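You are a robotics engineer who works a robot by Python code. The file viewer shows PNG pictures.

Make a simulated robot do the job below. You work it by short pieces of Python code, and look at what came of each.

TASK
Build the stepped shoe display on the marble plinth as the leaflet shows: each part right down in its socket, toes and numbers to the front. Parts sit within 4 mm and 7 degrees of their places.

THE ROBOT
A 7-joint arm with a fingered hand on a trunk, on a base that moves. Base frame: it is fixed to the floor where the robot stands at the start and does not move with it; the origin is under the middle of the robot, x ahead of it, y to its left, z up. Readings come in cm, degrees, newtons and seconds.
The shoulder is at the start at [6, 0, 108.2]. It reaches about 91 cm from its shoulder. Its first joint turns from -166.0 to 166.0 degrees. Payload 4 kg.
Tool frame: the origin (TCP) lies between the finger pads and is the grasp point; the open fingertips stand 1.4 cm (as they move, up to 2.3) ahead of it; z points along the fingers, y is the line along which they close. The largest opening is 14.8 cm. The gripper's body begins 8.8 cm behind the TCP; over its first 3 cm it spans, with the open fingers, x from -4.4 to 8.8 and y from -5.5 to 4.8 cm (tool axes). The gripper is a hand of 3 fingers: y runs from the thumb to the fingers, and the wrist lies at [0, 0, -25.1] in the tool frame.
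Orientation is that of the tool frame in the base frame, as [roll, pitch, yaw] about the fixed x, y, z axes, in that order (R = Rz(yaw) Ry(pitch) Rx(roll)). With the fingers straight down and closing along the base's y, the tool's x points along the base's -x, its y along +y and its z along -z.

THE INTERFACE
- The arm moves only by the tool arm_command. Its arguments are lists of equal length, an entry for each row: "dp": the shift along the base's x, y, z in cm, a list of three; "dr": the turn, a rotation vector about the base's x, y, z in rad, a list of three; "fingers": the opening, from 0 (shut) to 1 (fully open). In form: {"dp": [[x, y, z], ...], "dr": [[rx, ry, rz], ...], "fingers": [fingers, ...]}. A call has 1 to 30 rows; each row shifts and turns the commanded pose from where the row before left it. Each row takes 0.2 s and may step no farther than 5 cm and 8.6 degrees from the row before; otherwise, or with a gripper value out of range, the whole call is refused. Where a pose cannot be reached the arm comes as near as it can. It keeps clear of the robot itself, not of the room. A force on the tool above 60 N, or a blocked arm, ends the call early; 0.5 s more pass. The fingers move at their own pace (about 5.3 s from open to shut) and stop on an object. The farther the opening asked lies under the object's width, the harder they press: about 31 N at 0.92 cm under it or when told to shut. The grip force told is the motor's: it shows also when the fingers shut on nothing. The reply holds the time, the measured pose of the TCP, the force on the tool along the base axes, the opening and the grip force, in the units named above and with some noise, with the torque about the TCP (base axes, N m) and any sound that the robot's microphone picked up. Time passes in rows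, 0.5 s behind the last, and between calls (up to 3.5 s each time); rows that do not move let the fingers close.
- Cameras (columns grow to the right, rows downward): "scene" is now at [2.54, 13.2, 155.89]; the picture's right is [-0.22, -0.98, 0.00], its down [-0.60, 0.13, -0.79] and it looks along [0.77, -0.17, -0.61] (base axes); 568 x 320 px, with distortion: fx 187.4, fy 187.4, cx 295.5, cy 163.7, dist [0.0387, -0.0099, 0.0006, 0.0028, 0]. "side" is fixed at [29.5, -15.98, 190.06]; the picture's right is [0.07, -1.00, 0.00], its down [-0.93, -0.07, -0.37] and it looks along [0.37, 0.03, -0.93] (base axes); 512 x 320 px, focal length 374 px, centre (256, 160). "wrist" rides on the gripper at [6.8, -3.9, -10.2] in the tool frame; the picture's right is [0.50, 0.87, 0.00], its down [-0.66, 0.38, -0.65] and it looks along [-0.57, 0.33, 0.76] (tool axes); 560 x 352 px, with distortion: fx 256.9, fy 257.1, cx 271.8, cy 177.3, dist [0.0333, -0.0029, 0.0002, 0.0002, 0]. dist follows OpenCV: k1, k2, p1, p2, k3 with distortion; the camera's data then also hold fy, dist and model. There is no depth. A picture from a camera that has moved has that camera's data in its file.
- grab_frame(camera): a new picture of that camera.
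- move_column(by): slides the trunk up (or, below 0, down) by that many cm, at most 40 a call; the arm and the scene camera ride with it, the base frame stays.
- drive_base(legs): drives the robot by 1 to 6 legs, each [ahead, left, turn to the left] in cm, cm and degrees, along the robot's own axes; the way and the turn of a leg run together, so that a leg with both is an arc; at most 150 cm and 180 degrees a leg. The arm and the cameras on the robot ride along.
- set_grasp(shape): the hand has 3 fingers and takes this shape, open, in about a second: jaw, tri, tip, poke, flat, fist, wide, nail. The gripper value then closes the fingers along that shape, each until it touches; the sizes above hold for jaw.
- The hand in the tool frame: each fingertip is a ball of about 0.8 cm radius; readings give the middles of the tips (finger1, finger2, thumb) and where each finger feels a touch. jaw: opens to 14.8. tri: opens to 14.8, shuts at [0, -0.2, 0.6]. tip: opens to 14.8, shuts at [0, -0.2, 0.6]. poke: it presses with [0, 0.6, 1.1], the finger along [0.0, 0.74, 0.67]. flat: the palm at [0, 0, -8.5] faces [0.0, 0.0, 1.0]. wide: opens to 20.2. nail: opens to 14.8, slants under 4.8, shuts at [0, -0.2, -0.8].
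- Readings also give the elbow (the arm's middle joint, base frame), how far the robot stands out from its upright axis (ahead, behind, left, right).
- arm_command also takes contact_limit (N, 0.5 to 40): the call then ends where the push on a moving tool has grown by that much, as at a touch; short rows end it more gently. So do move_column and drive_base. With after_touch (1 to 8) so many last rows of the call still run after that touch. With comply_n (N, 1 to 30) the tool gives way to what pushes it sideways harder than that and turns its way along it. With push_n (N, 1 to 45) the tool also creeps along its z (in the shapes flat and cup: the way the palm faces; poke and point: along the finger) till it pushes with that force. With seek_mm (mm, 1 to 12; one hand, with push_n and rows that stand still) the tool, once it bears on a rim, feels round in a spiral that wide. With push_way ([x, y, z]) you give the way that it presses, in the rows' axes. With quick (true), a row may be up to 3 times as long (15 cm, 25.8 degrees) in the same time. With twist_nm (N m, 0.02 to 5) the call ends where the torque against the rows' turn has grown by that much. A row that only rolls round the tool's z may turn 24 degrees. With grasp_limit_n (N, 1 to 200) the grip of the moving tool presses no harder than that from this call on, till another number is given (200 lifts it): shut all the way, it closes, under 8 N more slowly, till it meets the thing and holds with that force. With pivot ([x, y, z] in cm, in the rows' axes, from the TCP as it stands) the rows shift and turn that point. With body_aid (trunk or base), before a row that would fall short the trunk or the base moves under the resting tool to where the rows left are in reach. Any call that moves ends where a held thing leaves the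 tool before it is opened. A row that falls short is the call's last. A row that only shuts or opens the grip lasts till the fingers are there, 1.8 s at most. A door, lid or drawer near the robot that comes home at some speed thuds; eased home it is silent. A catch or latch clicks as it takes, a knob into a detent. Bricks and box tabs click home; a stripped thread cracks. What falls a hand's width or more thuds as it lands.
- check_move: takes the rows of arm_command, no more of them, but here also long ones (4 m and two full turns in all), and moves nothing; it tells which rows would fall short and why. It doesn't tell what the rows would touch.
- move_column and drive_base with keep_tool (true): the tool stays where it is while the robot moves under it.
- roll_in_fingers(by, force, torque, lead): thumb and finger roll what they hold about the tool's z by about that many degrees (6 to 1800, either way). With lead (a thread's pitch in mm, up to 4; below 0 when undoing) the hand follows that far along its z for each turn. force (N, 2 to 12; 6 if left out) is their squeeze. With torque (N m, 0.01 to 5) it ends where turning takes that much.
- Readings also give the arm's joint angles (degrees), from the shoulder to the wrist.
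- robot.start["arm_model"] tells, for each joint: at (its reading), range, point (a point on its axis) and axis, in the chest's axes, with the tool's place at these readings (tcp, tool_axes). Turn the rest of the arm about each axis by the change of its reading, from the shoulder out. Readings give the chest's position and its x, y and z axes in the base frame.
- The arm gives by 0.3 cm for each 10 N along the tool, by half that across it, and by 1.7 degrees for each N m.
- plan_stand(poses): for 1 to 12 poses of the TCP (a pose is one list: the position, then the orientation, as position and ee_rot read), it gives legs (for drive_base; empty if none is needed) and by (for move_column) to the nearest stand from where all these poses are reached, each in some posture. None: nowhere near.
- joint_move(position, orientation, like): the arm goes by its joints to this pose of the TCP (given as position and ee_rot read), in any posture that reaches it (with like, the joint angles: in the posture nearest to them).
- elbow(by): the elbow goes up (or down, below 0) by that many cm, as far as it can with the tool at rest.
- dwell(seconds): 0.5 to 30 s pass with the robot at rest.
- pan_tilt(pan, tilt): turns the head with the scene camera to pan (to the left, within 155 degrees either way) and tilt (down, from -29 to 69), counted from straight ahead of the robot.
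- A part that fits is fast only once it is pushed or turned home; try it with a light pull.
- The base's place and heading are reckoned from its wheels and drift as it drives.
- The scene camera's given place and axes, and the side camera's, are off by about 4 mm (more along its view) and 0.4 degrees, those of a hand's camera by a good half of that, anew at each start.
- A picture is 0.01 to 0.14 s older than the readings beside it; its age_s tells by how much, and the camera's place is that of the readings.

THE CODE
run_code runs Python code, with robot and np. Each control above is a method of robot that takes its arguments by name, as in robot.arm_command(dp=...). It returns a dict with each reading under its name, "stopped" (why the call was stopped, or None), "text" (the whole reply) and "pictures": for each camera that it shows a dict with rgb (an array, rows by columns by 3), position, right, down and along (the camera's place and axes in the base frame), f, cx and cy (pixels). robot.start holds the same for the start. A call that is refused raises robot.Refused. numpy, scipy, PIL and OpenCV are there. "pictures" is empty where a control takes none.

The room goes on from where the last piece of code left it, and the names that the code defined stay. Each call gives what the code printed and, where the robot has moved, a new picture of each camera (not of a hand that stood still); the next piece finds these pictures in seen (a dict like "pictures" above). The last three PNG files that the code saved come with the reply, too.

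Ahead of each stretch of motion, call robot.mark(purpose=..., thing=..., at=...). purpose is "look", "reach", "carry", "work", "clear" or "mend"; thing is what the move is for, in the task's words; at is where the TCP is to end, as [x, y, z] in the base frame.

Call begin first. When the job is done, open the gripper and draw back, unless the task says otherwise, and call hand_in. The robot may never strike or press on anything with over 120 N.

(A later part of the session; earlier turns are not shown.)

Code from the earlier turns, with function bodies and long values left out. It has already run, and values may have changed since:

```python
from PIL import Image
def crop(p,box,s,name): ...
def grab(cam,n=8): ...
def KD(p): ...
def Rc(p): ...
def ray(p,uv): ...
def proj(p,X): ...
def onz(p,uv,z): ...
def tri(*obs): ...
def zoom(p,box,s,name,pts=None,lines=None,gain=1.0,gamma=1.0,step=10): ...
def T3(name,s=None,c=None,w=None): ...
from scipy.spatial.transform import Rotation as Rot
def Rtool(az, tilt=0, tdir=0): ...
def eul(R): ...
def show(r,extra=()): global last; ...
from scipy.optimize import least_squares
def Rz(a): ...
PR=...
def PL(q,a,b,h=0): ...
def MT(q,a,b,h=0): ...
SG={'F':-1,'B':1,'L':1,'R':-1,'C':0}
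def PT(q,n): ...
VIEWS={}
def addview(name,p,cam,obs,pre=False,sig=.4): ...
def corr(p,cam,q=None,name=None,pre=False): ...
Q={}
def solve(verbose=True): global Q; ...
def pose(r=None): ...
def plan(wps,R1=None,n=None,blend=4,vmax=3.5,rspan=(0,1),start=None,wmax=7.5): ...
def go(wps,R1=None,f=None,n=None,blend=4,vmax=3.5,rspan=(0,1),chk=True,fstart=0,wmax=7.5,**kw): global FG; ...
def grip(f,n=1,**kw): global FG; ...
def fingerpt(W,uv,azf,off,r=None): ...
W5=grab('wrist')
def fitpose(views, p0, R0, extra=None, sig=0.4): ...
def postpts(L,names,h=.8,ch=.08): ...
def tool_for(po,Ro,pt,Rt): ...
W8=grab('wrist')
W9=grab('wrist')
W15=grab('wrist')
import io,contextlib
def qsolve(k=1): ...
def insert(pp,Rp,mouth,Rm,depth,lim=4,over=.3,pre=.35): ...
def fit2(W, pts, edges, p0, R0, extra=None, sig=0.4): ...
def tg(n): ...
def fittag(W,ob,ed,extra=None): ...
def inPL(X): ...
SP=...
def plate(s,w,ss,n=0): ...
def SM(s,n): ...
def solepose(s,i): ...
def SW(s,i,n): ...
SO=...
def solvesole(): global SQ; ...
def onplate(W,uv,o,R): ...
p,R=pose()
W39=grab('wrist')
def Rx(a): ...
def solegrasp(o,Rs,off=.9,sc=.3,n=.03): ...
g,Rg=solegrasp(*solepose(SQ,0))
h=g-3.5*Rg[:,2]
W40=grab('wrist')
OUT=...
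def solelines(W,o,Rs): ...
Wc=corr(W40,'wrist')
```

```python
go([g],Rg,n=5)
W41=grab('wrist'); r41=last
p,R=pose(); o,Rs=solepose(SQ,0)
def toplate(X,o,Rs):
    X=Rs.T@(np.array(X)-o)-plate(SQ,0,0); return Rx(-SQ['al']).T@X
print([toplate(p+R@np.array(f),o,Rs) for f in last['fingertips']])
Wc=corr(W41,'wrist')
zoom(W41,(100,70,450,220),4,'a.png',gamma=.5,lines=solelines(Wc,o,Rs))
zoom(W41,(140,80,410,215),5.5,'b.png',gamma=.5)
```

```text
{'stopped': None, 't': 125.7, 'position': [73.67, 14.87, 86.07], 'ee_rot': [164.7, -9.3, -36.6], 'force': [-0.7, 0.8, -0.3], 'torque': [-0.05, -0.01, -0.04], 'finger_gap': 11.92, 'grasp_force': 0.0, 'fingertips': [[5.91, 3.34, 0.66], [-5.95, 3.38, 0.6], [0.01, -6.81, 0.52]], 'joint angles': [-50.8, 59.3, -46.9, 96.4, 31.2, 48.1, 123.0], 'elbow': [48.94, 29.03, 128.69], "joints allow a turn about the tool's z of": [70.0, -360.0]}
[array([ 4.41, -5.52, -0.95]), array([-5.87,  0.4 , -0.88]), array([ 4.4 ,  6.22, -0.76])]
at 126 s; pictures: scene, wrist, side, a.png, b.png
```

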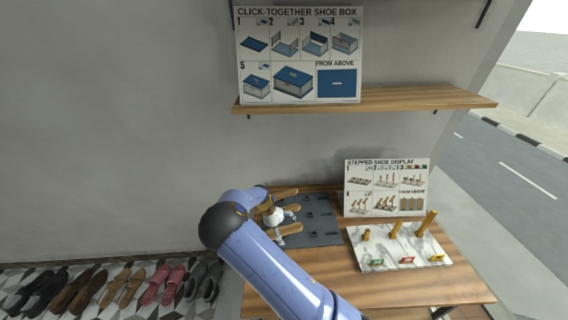

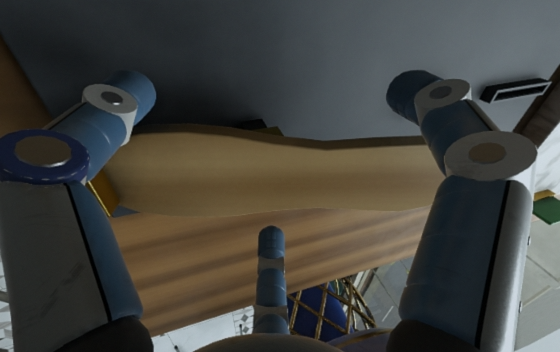

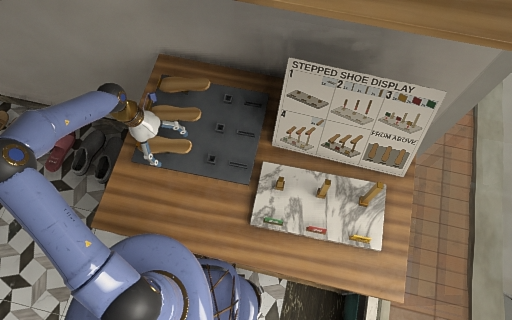

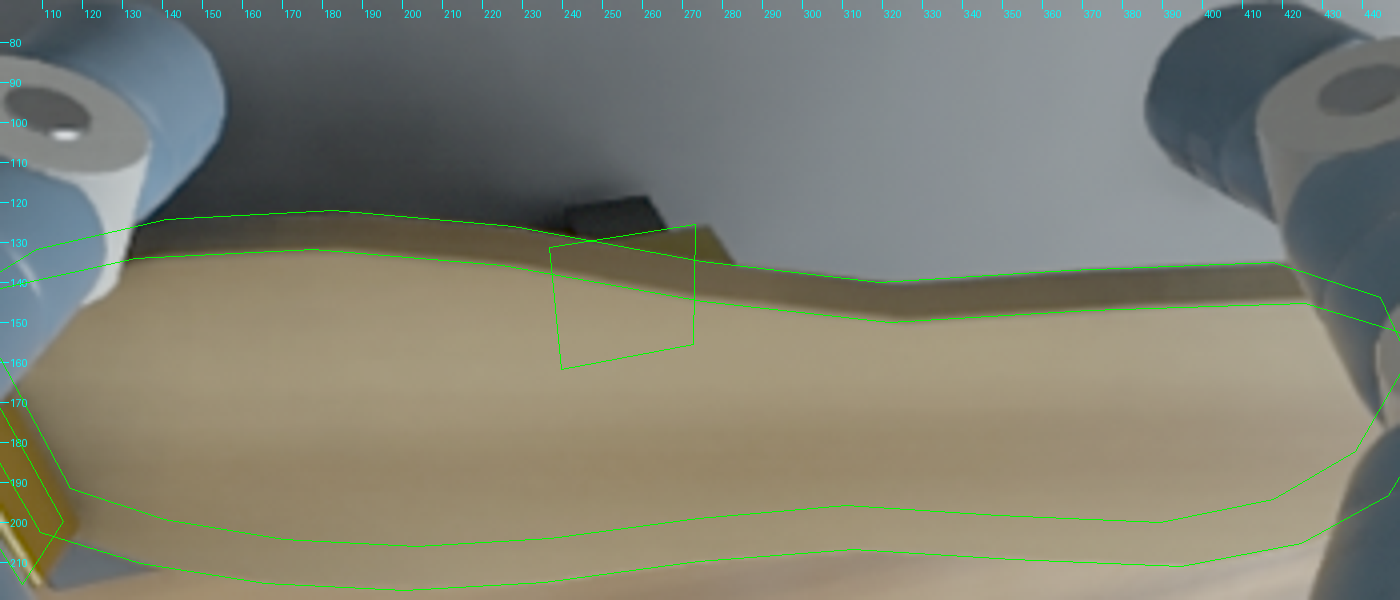

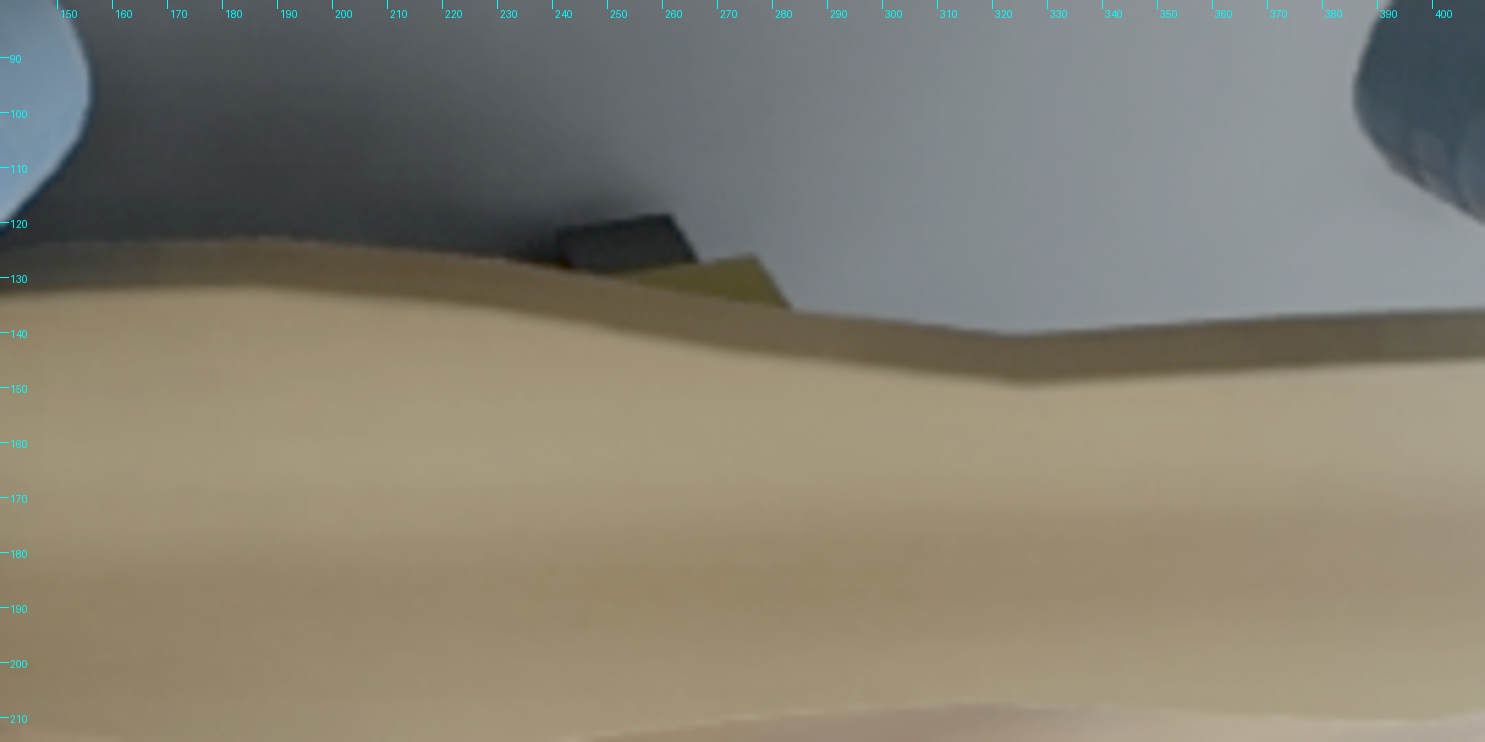

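```python
import time
_PT0=PT
def SWq(q,i,n):
    s={k:q['S'+k] for k in SP}
    a=q['r0']+(i-1)*q['row']+s['pega']
    if n[0]=='g': return MT(q,a+SG[n[1]]*s['pg'],s['pegb']+SG[n[2]]*s['pg'],0)
    o=MT(q,a+s['oa%d'%i],s['pegb']+s['ob%d'%i],s['mh'])
    return o+Rz(q['myaw'])@Rot.from_rotvec(np.radians([s['r%s%d'%(k,i)] for k in 'xyz'])).as_matrix()@SM(s,n)
def PT(q,n):
    if n.startswith('sole'):
        k=n.split('_'); return SWq(q,int(k[1]),k[2])
    return _PT0(q,n)
def Rz(a):
    c,s=np.cos(np.radians(a)),np.sin(np.radians(a)); return np.array([[c,-s,0],[s,c,0],[0,0,1.]])
for k in SP: PR['S'+k]=SP[k]; Q['S'+k]=SQ[k]
SO+=[('W41',0,{'vBR':(276.8,125.6),'gBR':(261,118),'gBL':(240.2,121.6),'h3Bb':(323.5,140.2),'h3B':(326.5,149.2),'h3F':(318,207.3),'tFb':(119.3,200.5)}),('W40',0,{'vBR':(273.6,98.6),'gBR':(260.5,94.3),'tFb':(142.3,159)})]
for v,i,ob in SO:
    if v not in VIEWS: addview(v,globals()[v],'wrist',{})
    VIEWS[v]['obs'].update({'sole_%d_%s'%(i,n):uv for n,uv in ob.items()})
VIEWS['W40']['obs']['mat_FL']=(132.5,181.5)
t0=time.time(); qsolve(30); print(time.time()-t0)
SQ={k:Q['S'+k] for k in SP}; print({k:round(float(v),2) for k,v in SQ.items()})
print({k:round(float(v),2) for k,v in Q.items() if k.startswith('wrist') or k in('mz','pz','myaw','pyaw','L0','L1','L2')})
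o,Rs=solepose(SQ,0); print(o,[PT(Q,'sock_%d'%i) for i in range(3)])
print([toplate(p+R@np.array(f),o,Rs) for f in last['fingertips']])
for nm in ('W3','W5','W6','W8','W9','W12','W13','W15','W18','W20','W23','W27','W30','W35','W40','W41'):
    pq,Rq=pose(globals()['r'+nm[1:]]); print(nm,Rq.T@(globals()[nm]['position']-pq),end='; ')
```

```text
S0 rms 0.22 {}
C0 rms 0.35 {}
W0 rms 0.44 {'mat_FR': (-0.2, 1.2), 'mat_FL': (0.6, 0.9), 'tag_2_CL': (-0.3, -0.8)}
W1 rms 0.35 {'sock_0_FL': (1.1, -0.4)}
C1 rms 0.19 {}
W2 rms 0.34 {'post_0_FL': (-0.8, 0.2)}
C2 rms 0.23 {}
W3 rms 0.34 {'post_0_BL': (0.8, 0.0), 'post_0_BR': (0.3, 0.8), 'post_0_FR': (-1.2, -0.2)}
W5 rms 0.35 {}
W6 rms 0.16 {}
W8 rms 0.41 {'sole_1_h0Fb': (0.5, -1.0), 'sole_1_h2Fb': (-0.4, 1.0), 'sole_2_vFR': (0.1, 0.9), 'sole_2_vFL': (1.1, -0.5)}
W9 rms 0.38 {'hold_1_FL': (-1.0, 0.1), 'sole_2_gFL': (-1.6, -0.5)}
W12 rms 0.28 {}
W13 rms 0.25 {}
W15 rms 0.30 {'sole_2_h0F': (-0.4, 1.1)}
W18 rms 0.17 {}
W23 rms 0.20 {}
W26 rms 0.28 {}
W30 rms 0.08 {}
W35 rms 0.09 {}
W41 rms 0.33 {'sole_0_h3F': (-0.8, -0.2)}
W40 rms 0.28 {}
6.75395131111145
{'pegb': 8.56, 'pega': -0.05, 'mh': 2.01, 'sv': 1.12, 'pg': 0.72, 'ph': 3.65, 'al': 18.43, 't': 0.87, 's0': -9.18, 'w0': 0.8, 's1': -8.4, 'w1': 1.75, 's2': -6.91, 'w2': 2.23, 's3': -2.21, 'w3': 1.95, 'ts': 8.78, 'tw': 1.46, 'tn': 1.14, 'oa0': 0.01, 'ob0': -0.02, 'rx0': 0.37, 'ry0': -0.01, 'rz0': 0.24, 'oa1': 0.0, 'ob1': -0.02, 'rx1': 0.17, 'ry1': 0.18, 'rz1': 0.06, 'oa2': 0.01, 'ob2': -0.02, 'rx2': -0.06, 'ry2': -0.26, 'rz2': 0.02}
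{'pyaw': -7.47, 'pz': 82.4, 'myaw': -7.85, 'mz': 80.85, 'L0': 6.86, 'L1': 16.88, 'L2': 11.89, 'wristr0': 0.24, 'wristt0': 0.04, 'wristr1': 0.1, 'wristt1': 0.01, 'wristr2': -0.27, 'wristt2': -0.12}
[72.66 14.67 82.85] [array([ 63.23, -21.18,  84.55]), array([ 61.61, -33.57,  84.55]), array([ 59.98, -45.96,  84.55])]
[array([ 4.4 , -5.39, -0.96]), array([-5.86,  0.56, -0.96]), array([ 4.42,  6.35, -0.77])]
W3 [  6.83  -4.1  -10.09]; W5 [  6.8   -3.98 -10.29]; W6 [  6.81  -4.08 -10.11]; W8 [  6.78  -4.08 -10.14]; W9 [  6.91  -3.9  -10.13]; W12 [  6.84  -4.11 -10.23]; W13 [  6.82  -4.   -10.24]; W15 [  6.98  -4.03 -10.26]; W18 [  6.9   -4.05 -10.23]; W20 [  6.74  -3.95 -10.29]; W23 [  6.77  -4.   -10.19]; W27 [  6.77  -3.92 -10.25]; W30 [  6.88  -4.02 -10.18]; W35 [  6.64  -4.   -10.24]; W40 [  6.76  -3.91 -10.05]; W41 [  6.77  -3.85 -10.27];
at 126 s; pictures: none, as the robot has not moved
```

```python
d=(-0.33*R[:,2]).tolist()
r=robot.arm_command(dp=[d]+[[0,0,0]]*7,dr=[[0,0,0]]*8,fingers=[0]*8,grasp_limit_n=10); FG=0; show(r)
p,R=pose()
print([toplate(p+R@np.array(f),o,Rs) for f in last['fingertips']])
W42=grab('wrist'); r42=last; Wc=corr(W42,'wrist')
zoom(W42,(100,70,450,230),4,'a.png',gamma=.5,lines=solelines(Wc,o,Rs))
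```

```text
{'stopped': None, 't': 127.8, 'position': [73.68, 15.08, 86.56], 'ee_rot': [164.7, -9.3, -36.6], 'force': [0.8, -0.8, 0.9], 'mean force': [-0.02, -0.07, 0.04], 'torque': [-0.02, 0.02, 0.02], 'finger_gap': 8.0, 'grasp_force': 0.0, 'fingertips': [[4.2, 2.35, 0.6], [-3.76, 2.19, 0.67], [-0.06, -5.01, 0.58]], 'joint angles': [-51.1, 59.0, -47.1, 96.3, 31.0, 48.5, 123.2], 'elbow': [48.79, 28.65, 129.34], "joints allow a turn about the tool's z of": [70.0, -360.0]}
[array([ 3.4 , -3.63, -0.37]), array([-3.39,  0.53, -0.48]), array([ 3.44,  4.87, -0.32])]
at 128 s; pictures: scene, wrist, side, a.png
```

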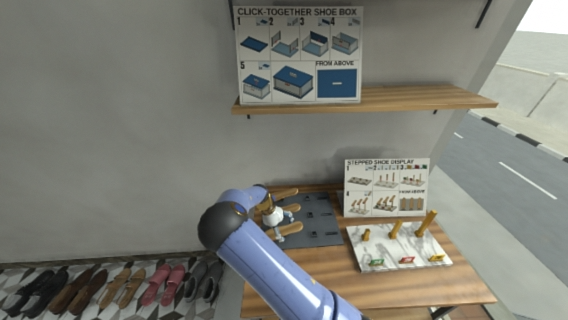

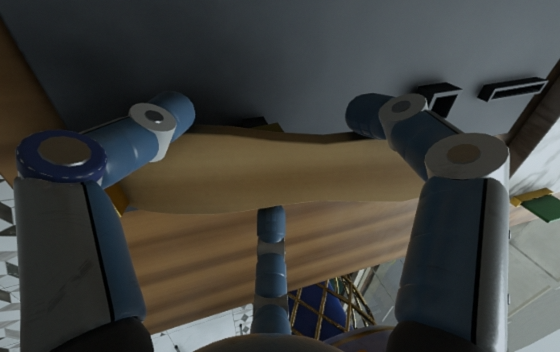

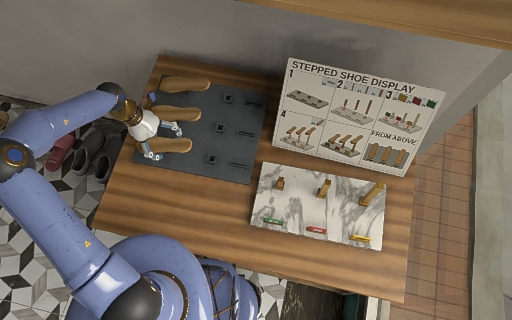

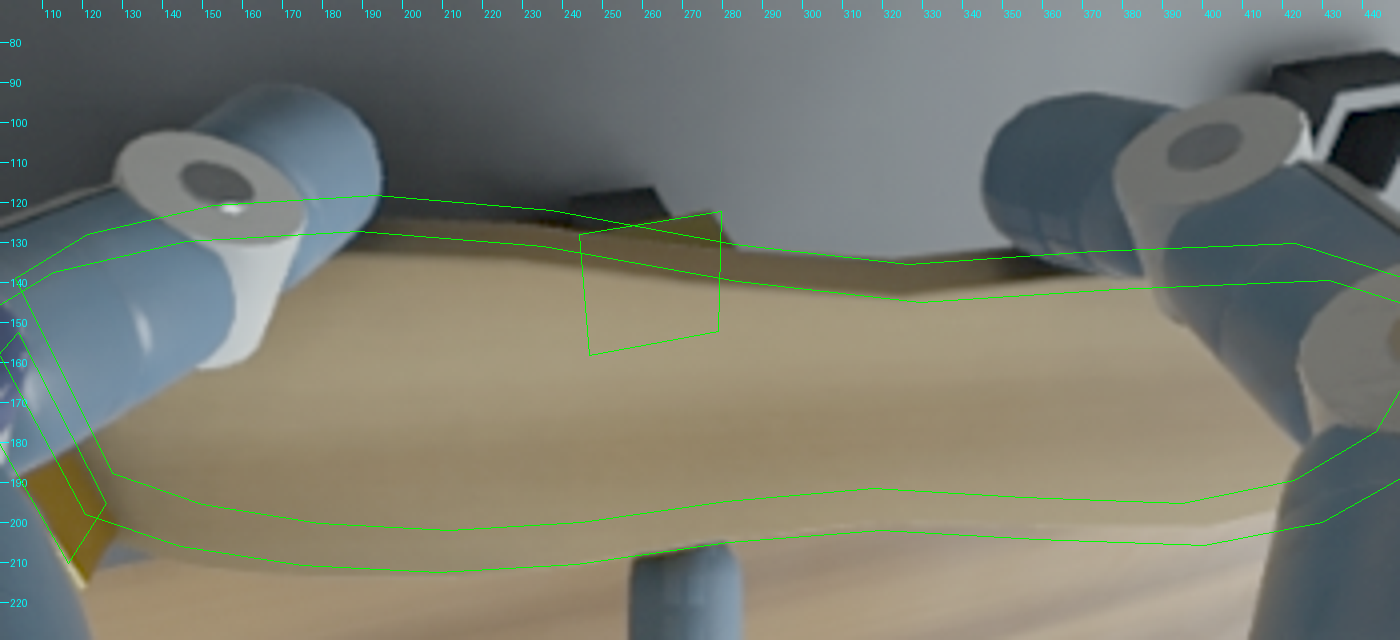

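```python
d=(0.2*R[:,2]).tolist()
r=robot.arm_command(dp=[d]+[[0,0,0]]*6,dr=[[0,0,0]]*7,fingers=[0]*7); show(r)
p,R=pose()
print([toplate(p+R@np.array(f),o,Rs) for f in last['fingertips']])
W42=grab('wrist'); r42=last; Wc=corr(W42,'wrist')
zoom(W42,(100,70,450,230),4,'a.png',gamma=.5,lines=solelines(Wc,o,Rs))
```

```text
{'stopped': None, 't': 129.7, 'position': [73.78, 14.99, 86.4], 'ee_rot': [164.7, -9.3, -36.6], 'force': [1.7, 0.0, 0.2], 'mean force': [1.88, -0.81, 0.61], 'torque': [0.05, -0.01, -0.07], 'finger_gap': 6.7, 'grasp_force': 0.0, 'fingertips': [[2.76, 1.42, 0.63], [-3.61, 1.96, 0.62], [0.04, -4.91, 0.68]], 'touch': [[2.27, 1.79, 0.18], [-2.96, 1.57, 0.58], [-0.62, -4.56, 0.7]], 'joint angles': [-50.9, 59.1, -47.0, 96.4, 31.1, 48.2, 123.0], 'elbow': [48.76, 29.27, 129.05], "joints allow a turn about the tool's z of": [70.0, -360.0]}
[array([ 2.74, -2.12, -0.58]), array([-3.03,  0.63, -0.6 ]), array([ 3.58,  4.72, -0.59])]
at 130 s; pictures: scene, wrist, side, a.png
```

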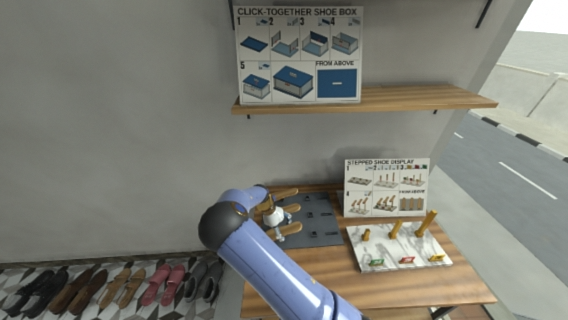

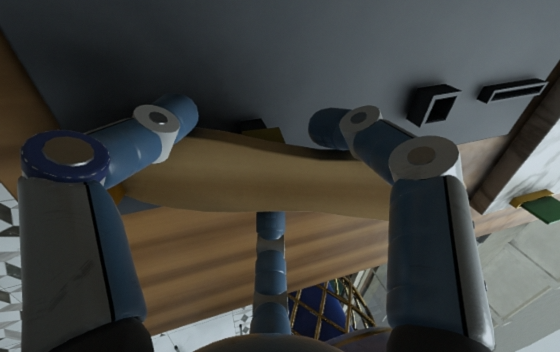

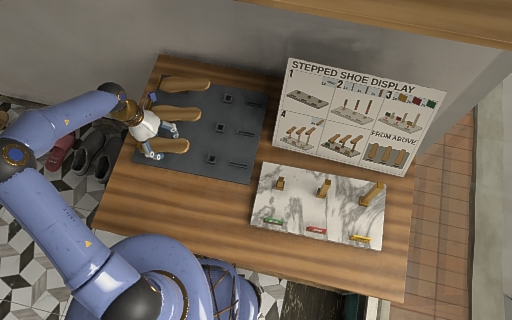

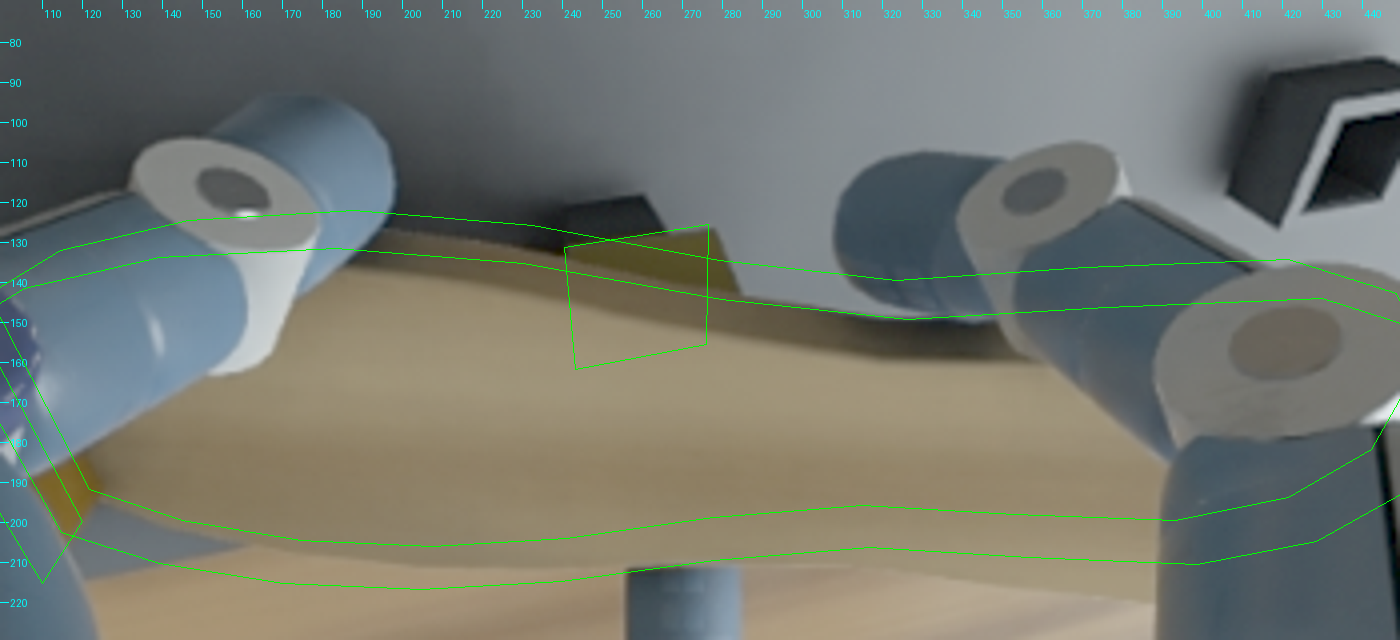

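```python
zoom(W42,(95,110,280,230),8,'a.png',gamma=.45)
zoom(W42,(250,110,410,230),8,'b.png',gamma=.45)
S42=grab('side');C42=grab('scene')
zoom(C42,(255,200,315,250),16,'c.png',gamma=.7,lines=solelines(corr(C42,'scene'),o,Rs)[:1])
```

```text
at 130 s; pictures: a.png, b.png, c.png
```

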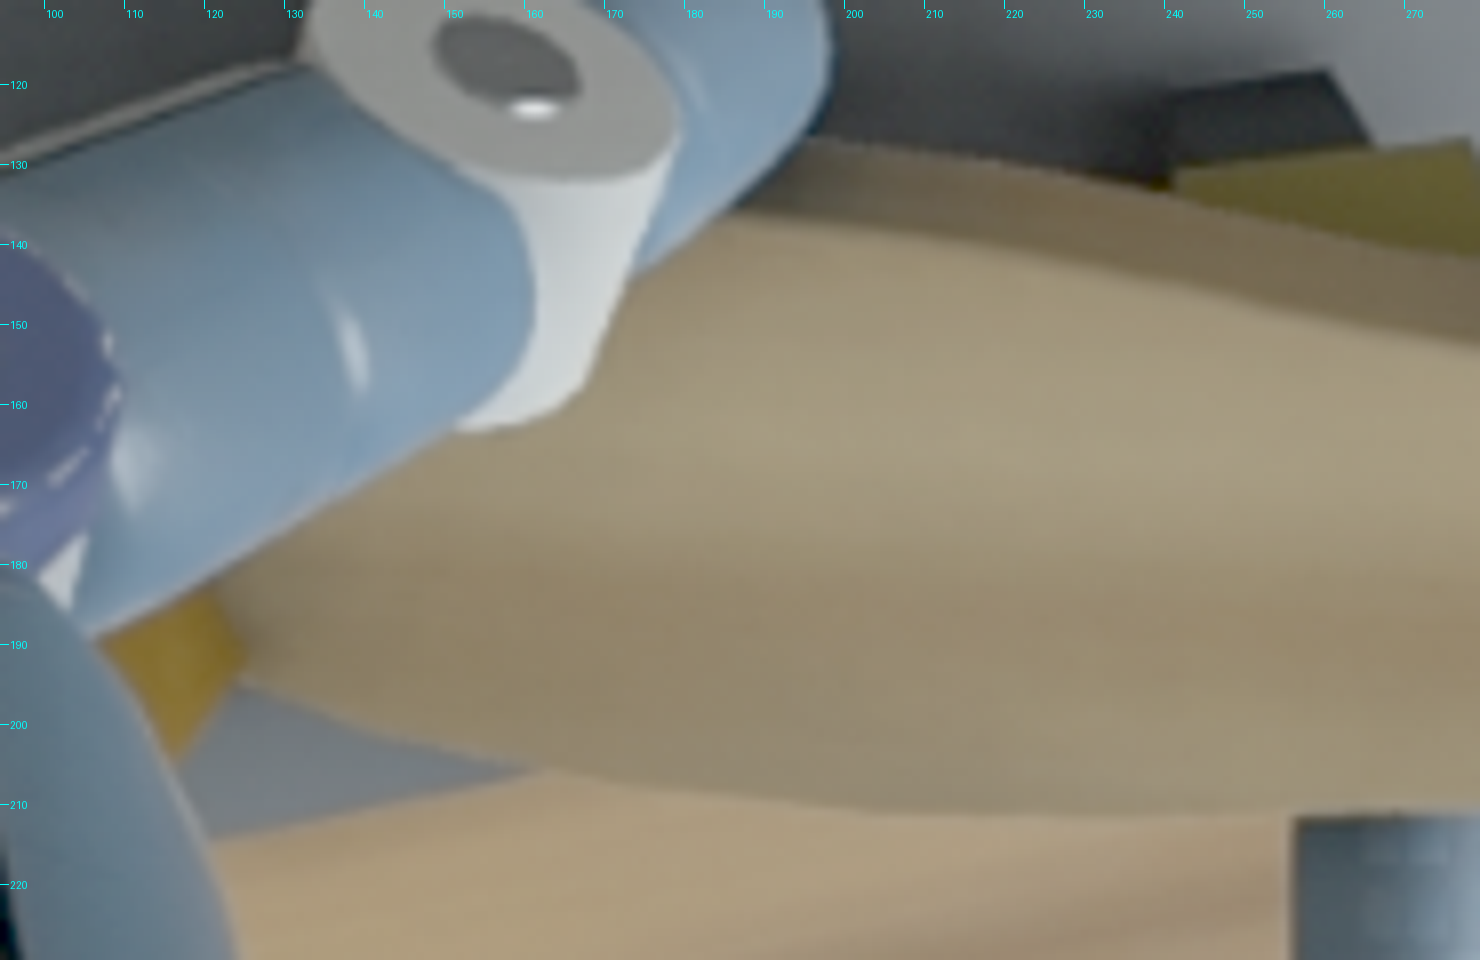

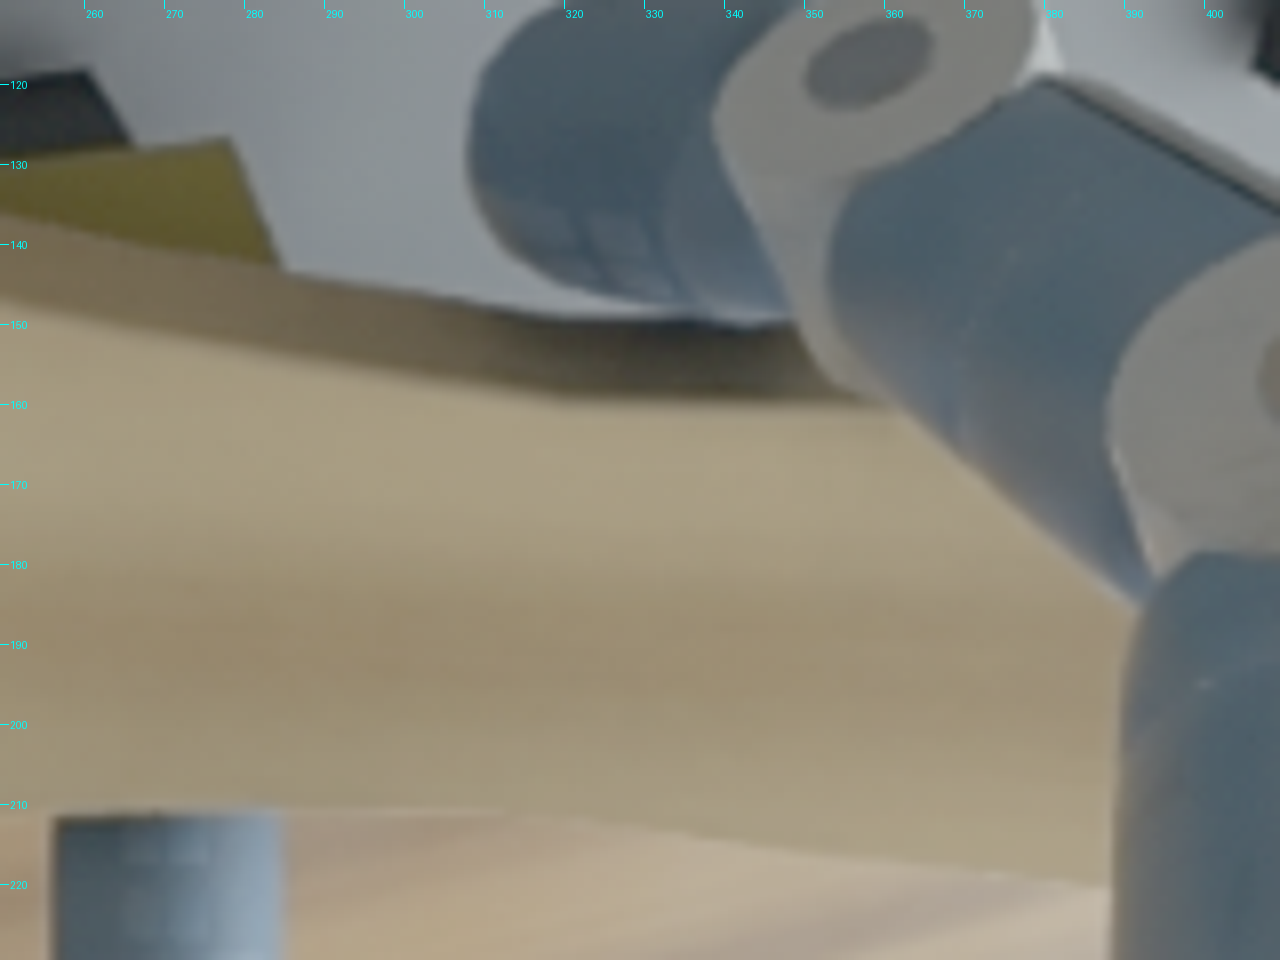

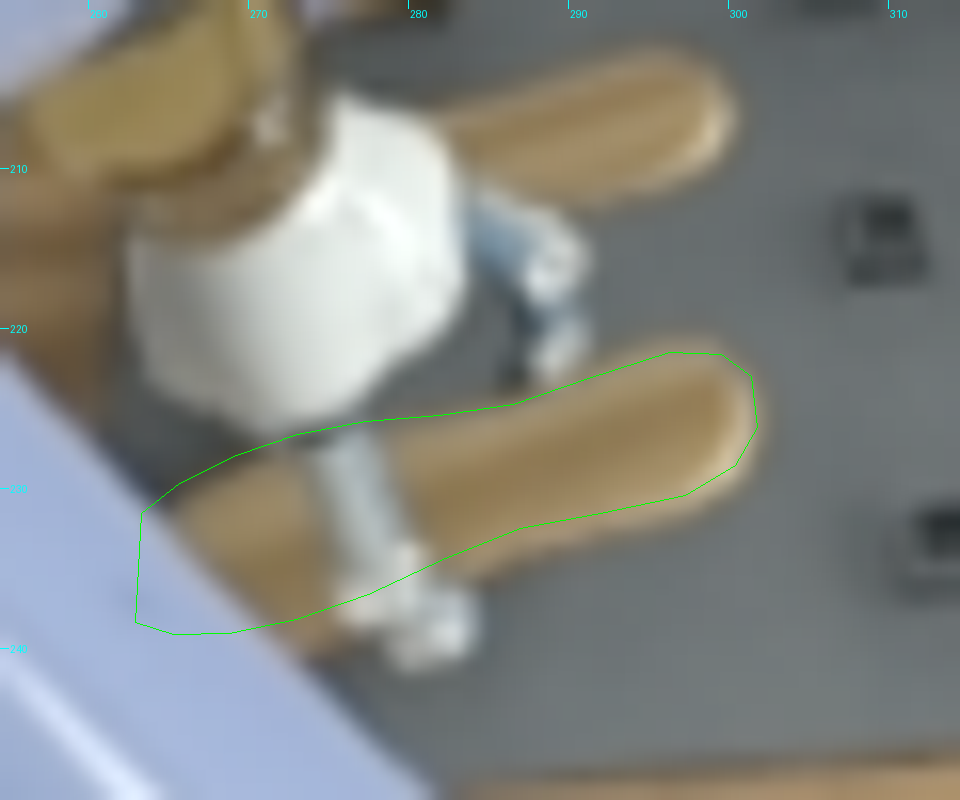

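```python
def polydist(P,uv):
    a=P[:-1];b=P[1:];t=np.clip(((uv-a)*(b-a)).sum(1)/((b-a)**2).sum(1),0,1); d=uv-(a+(b-a)*t[:,None]); i=np.argmin((d**2).sum(1))
    e=(b[i]-a[i])/np.linalg.norm(b[i]-a[i]); return e[0]*d[i,1]-e[1]*d[i,0]
def fitsole(W,pts,cur,o0,R0,sig=.4):
    CV={k:np.array([plate(SQ,SG[k[0]]*w,s,-SQ['t'] if k.endswith('b') else 0) for s,w in OUT]) for k in ('F','B','Bb','Fb')}
    CV['vBR']=np.array([SM(SQ,'vBR'),SM(SQ,'vBR')+[0,0,3]]); CV['vBL']=np.array([SM(SQ,'vBL'),SM(SQ,'vBL')+[0,0,3]])
    def res(x):
        R=Rot.from_rotvec(x[3:]).as_matrix()@R0; p=o0+x[:3]
        out=[(proj(W,p+np.array([SM(SQ,n) for n in pts])@R.T)-np.array(list(pts.values()))).ravel()]
        for k,L in cur.items():
            Pj=proj(W,p+CV[k]@R.T); out.append([polydist(Pj,np.array(uv,float)) for uv in L])
        return np.concatenate(out)/sig
    s=least_squares(res,np.zeros(6),loss='soft_l1',f_scale=1.5); sd=np.sqrt(np.diag(np.linalg.inv(s.jac.T@s.jac)))
    p,R=o0+s.x[:3],Rot.from_rotvec(s.x[3:]).as_matrix()@R0
    print('res',np.round(s.fun*sig,1),'sd',sd[:3],np.degrees(sd[3:])); print('  pose',p,Rot.from_matrix(R).as_euler('xyz',degrees=True))
    return p,R
o1,R1=fitsole(Wc,{'vBR':(278.2,126.3),'vBL':(241,130.7),'h3Bb':(319,149),'h3B':(321,159.3),'tFb':(125.8,191)},
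 {'B':[(190,136.2),(220,140.4),(250,147),(280,153),(350,160)],'Bb':[(200,126.7),(230,131.4),(285,143.3)],'F':[(140,200.8),(162,205.8),(200,210.3),(230,211.6),(270,211),(310,211.2),(350,215.7),(386,220.3)],'vBR':[(284.8,142.5)]},o,Rs)
print(o,Rot.from_matrix(Rs).as_euler('xyz',degrees=True))
print('tips',[toplate(p+R@np.array(f),o1,R1) for f in last['fingertips']])
print('touch',[toplate(p+R@np.array(f),o1,R1) for f in last['touch']])
```

```text
res [-0.2  0.1  0.4  0.4  0.6 -0.7 -0.9  0.5 -0.3 -0.   0.4  0.2 -0.   0.4
  0.1 -0.2 -0.7 -0.6 -0.7 -0.3  0.8  0.7 -0.1 -0.4  0.2 -0.3  0. ] sd [0.04 0.01 0.04] [0.29 0.23 0.31]
  pose [72.63 14.59 82.78] [-5.33 -4.59 -5.97]
[72.66 14.67 82.85] [ 0.37 -0.01 -7.62]
tips [array([ 3.  , -2.32, -1.05]), array([-2.75,  0.38, -0.32]), array([ 3.86,  4.49, -0.47])]
touch [array([ 2.42, -2.45, -0.57]), array([-1.99,  0.39, -0.34]), array([ 3.11,  4.52, -0.43])]
at 130 s; pictures: none, as the robot has not moved
```

```python
from scipy.ndimage import map_coordinates
def edge_at(W,uv,nrm,rng=4,half=2):
    a=(W['rgb']/255.)**.6; t=np.array([-nrm[1],nrm[0]]); ks=np.arange(-rng-.5,rng+.51,.25)
    prof=np.mean([[map_coordinates(a[...,c],[uv[1]+ks*nrm[1]+j*t[1],uv[0]+ks*nrm[0]+j*t[0]],order=1) for c in range(3)] for j in range(-half,half+1)],0)
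    g=np.linalg.norm(prof[:,4:]-prof[:,:-4],axis=0); kk=ks[2:-2]; i=np.argmax(g); m=(abs(kk-kk[i])<=1)&(g>.6*g[i])
    return np.array(uv)+nrm*(kk[m]@g[m]**2/(g[m]**2).sum()),g[i]
for nm,i,side in (('W41',0,1),('W41',0,-1),('W40',0,1),('W40',0,-1),('W8',1,1)):
    W=corr(globals()[nm],'wrist',name=nm); oo,RR=solepose(SQ,i); out=[]
    for s in (-6,-5,-4,-3,-1,0,1,2,3,4,5,6,7,8):
        w=np.interp(s,*np.array(OUT).T); uv=proj(W,[oo+RR@plate(SQ,side*w,s)])[0]
        q,gm=edge_at(W,uv,np.array([0,1.]),3,1); ss,ww=onplate(W,q,oo,RR); out.append(side*ww-np.interp(ss,*np.array(OUT).T))
    print(nm,side,np.array(out))
def ballring(W,c,r=.8):
    d=c-W['position']; d/=np.linalg.norm(d); a=np.cross(d,[0,0,1.]); a/=np.linalg.norm(a); b=np.cross(d,a)
    return proj(W,[c+r*(a*np.cos(t)+b*np.sin(t)) for t in np.linspace(0,6.3,40)])
CAMT=np.array([6.81,-3.99,-10.2])
ims=[]
for nm in ('W41','W42','W2','W3'):
    rr=globals()['r'+nm[1:]]; W0_=globals()[nm]; pq,Rq=pose(rr); pq=W0_['position']-Rq@CAMT; W=corr(W0_,'wrist')
    zoom(W0_,(90,55,460,255),2.2,'t.png',gamma=.5,lines=[ballring(W,pq+Rq@np.array(f)) for f in rr['fingertips']],step=50); ims.append(np.array(Image.open('t.png')))
import os; os.remove('t.png')
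Image.fromarray(np.vstack([np.hstack(ims[:2]),np.hstack(ims[2:])])).save('a.png')
print(R.T@(W42['position']-p))
```

```text
W41 1 [ 0.02  0.02 -0.    0.01  0.02  0.02 -0.   -0.01  0.02  0.01  0.02  0.05
 -0.09  0.14]
W41 -1 [ 0.   -0.02 -0.04  0.04  0.04  0.02 -0.01 -0.04  0.02 -0.16 -0.13 -0.08
 -0.04  0.11]
W40 1 [-0.02 -0.03 -0.03 -0.02 -0.04 -0.02 -0.05 -0.04 -0.03 -0.01 -0.01  0.
 -0.14 -0.15]
W40 -1 [ 0.03  0.04  0.02 -0.04 -0.05 -0.08 -0.13 -0.15  0.    0.02  0.02  0.02
  0.01  0.02]
W8 1 [ 0.    0.01 -0.01 -0.    0.01  0.   -0.03 -0.02 -0.03 -0.03 -0.01  0.01
  0.02  0.07]
[ 6.72 -3.84 -9.97]
at 130 s; pictures: a.png
```

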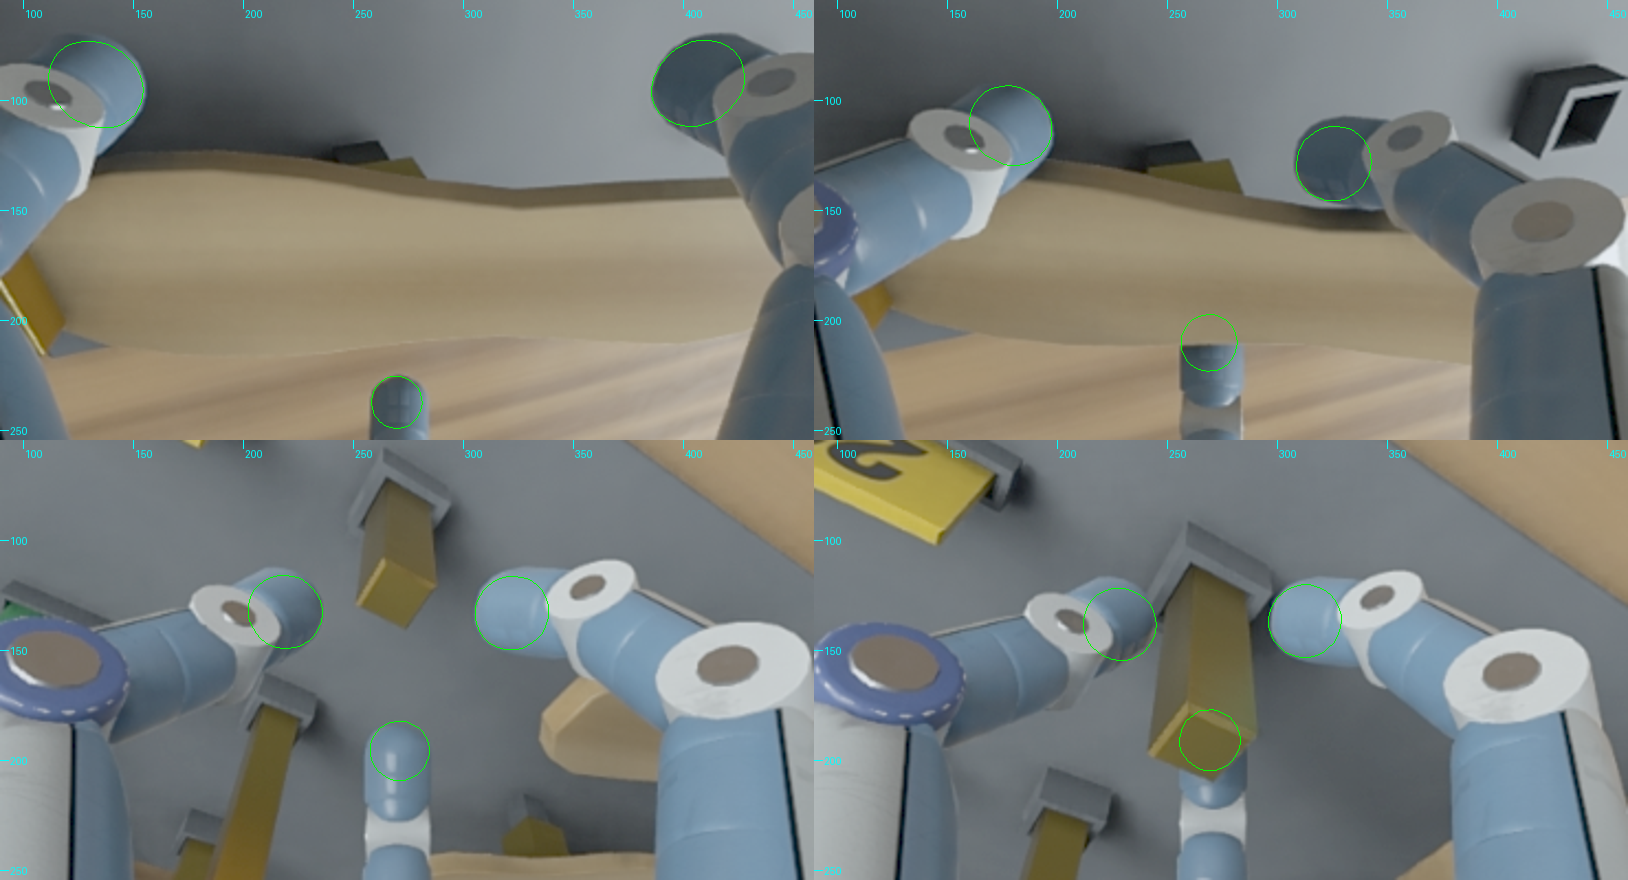

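```python
for v in VIEWS:
    if VIEWS[v]['cam']!='side':
        for i in range(3): PR[v+'t%d'%i]=(0,.09)
qsolve(0+1); SQ={k:Q['S'+k] for k in SP}
A=[];B=[]
for nm in VIEWS:
    if nm[0]=='W' and 'r'+nm[1:] in globals() and isinstance(globals()['r'+nm[1:]],dict):
        W=VIEWS[nm]['p']; pq,Rq=pose(globals()['r'+nm[1:]])
        W1_=corr(W,'wrist',name=nm); W2_=corr(W,'wrist'); loc=Rc(W2_)@(-Rq@CAMT)
        dv=(W1_['position']+Rc(W1_).T@loc)-(W2_['position']+Rc(W2_).T@loc)
        dt=pq-(W['position']-Rq@CAMT); A.append(dv);B.append(dt); print(nm,dv,dt)
A=np.array(A).ravel();B=np.array(B).ravel(); print(A@B/(B@B),A.std(),B.std())
print({k:round(float(v),2) for k,v in Q.items() if k.startswith('wrist') or k in('mz','pz','myaw','pyaw','L0','L1','L2')})
print(proj(corr(W42,'wrist'),[PT(Q,'sole_0_gBR')]),proj(corr(W41,'wrist'),[PT(Q,'sole_0_gBR')]),W41['position'],W42['position'])
```

```text
W40 rms 0.27 {}
W2 [ 0.06 -0.07 -0.08] [ 0.15  0.01 -0.04]
W3 [-0.03  0.08  0.13] [0.04 0.1  0.11]
W5 [-0.08  0.02 -0.09] [-0.01 -0.01 -0.09]
W6 [0.01 0.02 0.03] [0.   0.06 0.11]
W8 [ 0.06  0.   -0.02] [0.05 0.08 0.06]
W9 [-0.03 -0.05 -0.04] [-0.01 -0.14  0.07]
W12 [-0.    0.02  0.02] [ 0.12  0.02 -0.04]
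W13 [ 0.03  0.09 -0.02] [ 0.02 -0.   -0.04]
W15 [ 0.01 -0.07  0.04] [ 0.14 -0.11 -0.05]
W18 [-0.01 -0.04 -0.  ] [ 0.1  -0.04 -0.02]
W23 [-0.02  0.09 -0.03] [0.02 0.04 0.01]
W30 [-0.03 -0.02 -0.  ] [ 0.02 -0.08  0.02]
W35 [-0.01  0.02 -0.02] [ 0.03  0.17 -0.04]
W41 [ 0.02  0.05 -0.04] [ 0.11  0.06 -0.1 ]
W40 [-0.   -0.02 -0.03] [0.09 0.08 0.13]
0.25805939483989426 0.045908936479721045 0.07303182800685089
{'pyaw': -7.47, 'pz': 82.39, 'myaw': -7.89, 'mz': 80.82, 'L0': 6.88, 'L1': 16.88, 'L2': 11.9, 'wristr0': 0.27, 'wristt0': 0.04, 'wristr1': 0.09, 'wristt1': -0.0, 'wristr2': -0.25, 'wristt2': -0.1}
[[261.01 117.9 ]] [[260.16 117.91]] [81.71 16.9  95.94] [81.76 16.95 95.98]
at 130 s; pictures: none, as the robot has not moved
```

```python
def pose(r=None):
    r=r or last; p=np.array(r['position'],float); R=Rot.from_euler('xyz',r['ee_rot'],degrees=True).as_matrix()
    if 'campos' in r: p=.25*p+.75*(r['campos']-R@CAMT)
    return p,R
def show(r,extra=()):
    global last
    last=r
    W=r['pictures'].get('wrist') or robot.grab_frame(camera='wrist')['pictures']['wrist']; r['campos']=np.array(W['position'],float)
    print({k:r.get(k) for k in ('stopped','t','position','ee_rot','force','mean force','torque','finger_gap','grasp_force','fingertips','touch','joint angles','sound') if r.get(k) is not None},'best',pose(r)[0])
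    for l in r['text'].split('\n'):
        if any(w in l for w in ('sound','heard','thud','click')): print(l)
last['campos']=W42['position']
def solegrasp(o,Rs,off=1.15,sc=.15,n=.18,psi=-5):
    return o+Rs@plate(SQ,off,sc,n),Rs@Rx(-SQ['al'])@Rz(psi)@Rtool(-120)
o,Rs=solepose(SQ,0); g,Rg=solegrasp(o,Rs); print(g-pose()[0])
robot.mark(purpose='mend',thing='first shoe sole',at=g.tolist())
dp,dr,_=plan([g],Rg,3)
r=robot.arm_command(dp=[[0,0,0]]+dp.tolist(),dr=[[0,0,0]]+dr.tolist(),fingers=[8.8/14.8]*4); FG=8.8/14.8; show(r)
p,R=pose(); print([toplate(p+R@np.array(f),o,Rs) for f in last['fingertips']],toplate(p,o,Rs))
W43=grab('wrist'); r43=last; Wc=corr(W43,'wrist')
zoom(W43,(100,70,450,230),4,'a.png',gamma=.5,lines=solelines(Wc,o,Rs))
```

```text
[ 0.18 -0.2   0.35]
{'t': 131.3, 'position': [73.82, 14.68, 86.57], 'ee_rot': [164.8, -10.4, -41.0], 'force': [0.2, -0.4, 0.0], 'torque': [-0.01, 0.03, 0.03], 'finger_gap': 8.86, 'grasp_force': 0.0, 'fingertips': [[4.58, 2.56, 0.6], [-4.52, 2.68, 0.47], [-0.04, -5.21, 0.55]], 'joint angles': [-51.2, 59.9, -48.3, 95.6, 31.8, 49.8, 126.9]} best [73.72 14.65 86.55]
[array([ 3.35, -4.61, -0.47]), array([-4.2 ,  0.48, -0.37]), array([ 3.98,  4.41, -0.46])] [1.04 0.11 0.11]
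at 131 s; pictures: scene, wrist, side, a.png
```

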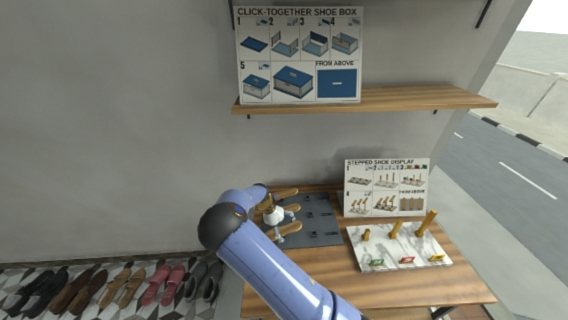

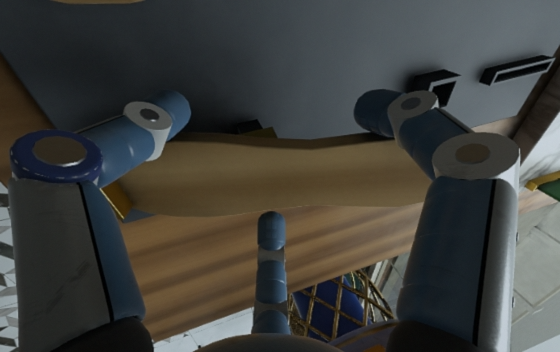

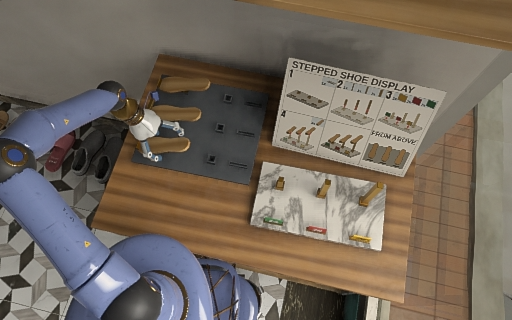

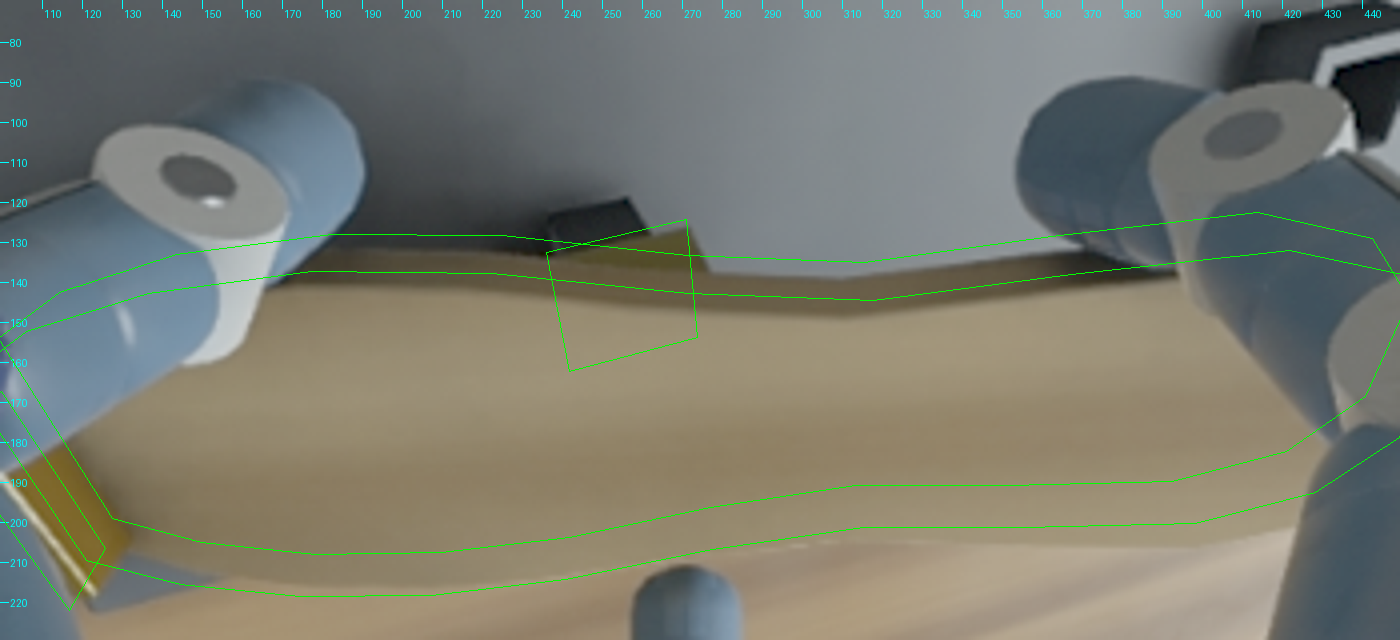

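```python
def autosole(W,pts,o0,R0,sB=(3.5,2.8,2,1,0,-1,-3),sF=(7.3,6,5,4,3,2,-1,-2,-3,-4,-5,-6),sBb=(3.3,2.7,-.8,-1.4,-2.8),cur0=None,rng=(4,2)):
    b=io.StringIO()
    with contextlib.redirect_stdout(b): o1,R1=fitsole(W,pts,cur0 or {},o0,R0)
    for k,rg in enumerate(rng):
        cur={}
        for key,ss in (('B',sB),('F',sF),('Bb',sBb)):
            L=[]
            for s in ss:
                uv=proj(W,[o1+R1@plate(SQ,SG[key[0]]*np.interp(s,*np.array(OUT).T),s,-SQ['t'] if key=='Bb' else 0)])[0]
                q,gm=edge_at(W,uv,np.array([0,1.]),rg,2)
                if gm>.012: L.append(q)
            if L: cur[key]=L
        if k<len(rng)-1:
            with contextlib.redirect_stdout(b): o1,R1=fitsole(W,pts,cur,o1,R1)
        else: o1,R1=fitsole(W,pts,cur,o1,R1)
    zoom(W,(100,70,450,240),4,'a.png',gamma=.5,lines=solelines(W,o1,R1),pts=sum(cur.values(),[])+list(pts.values()))
    p,R=pose(); print('tips',[toplate(p+R@np.array(f),o1,R1) for f in last['fingertips']])
    if last.get('touch'): print('touch',[None if f is None else toplate(p+R@np.array(f),o1,R1) for f in last['touch']])
    return o1,R1
o1,R1=autosole(Wc,{'vBR':(270.8,125.7),'h3Bb':(309,139),'h3B':(311,149),'tFb':(132.3,204)},o,Rs,cur0={'F':[(200,216),(390,206)],'B':[(200,141)]})
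print(proj(Wc,[PT(Q,'sole_0_gBR')]))
```

```text
res [ 0.1  0.2  0.5 -0.  -1.   0.3 -0.1 -0.4  0.3 -0.2 -0.2  0.2  0.5  0.3
  0.2 -0.3 -0.1  0.2  0.3  0.7  1.3  0.2 -0.5 -0.3 -0.  -0.2 -0.3 -0.4
 -0.4 -0.1 -0.2 -0.1] sd [0.04 0.01 0.04] [0.24 0.23 0.25]
  pose [72.53 14.67 82.75] [-4.58 -0.27 -4.85]
tips [array([ 3.28, -5.  , -0.97]), array([-4.03,  0.38, -0.27]), array([ 4.32,  3.95, -0.21])]
[[256.81 117.99]]
at 131 s; pictures: a.png
```

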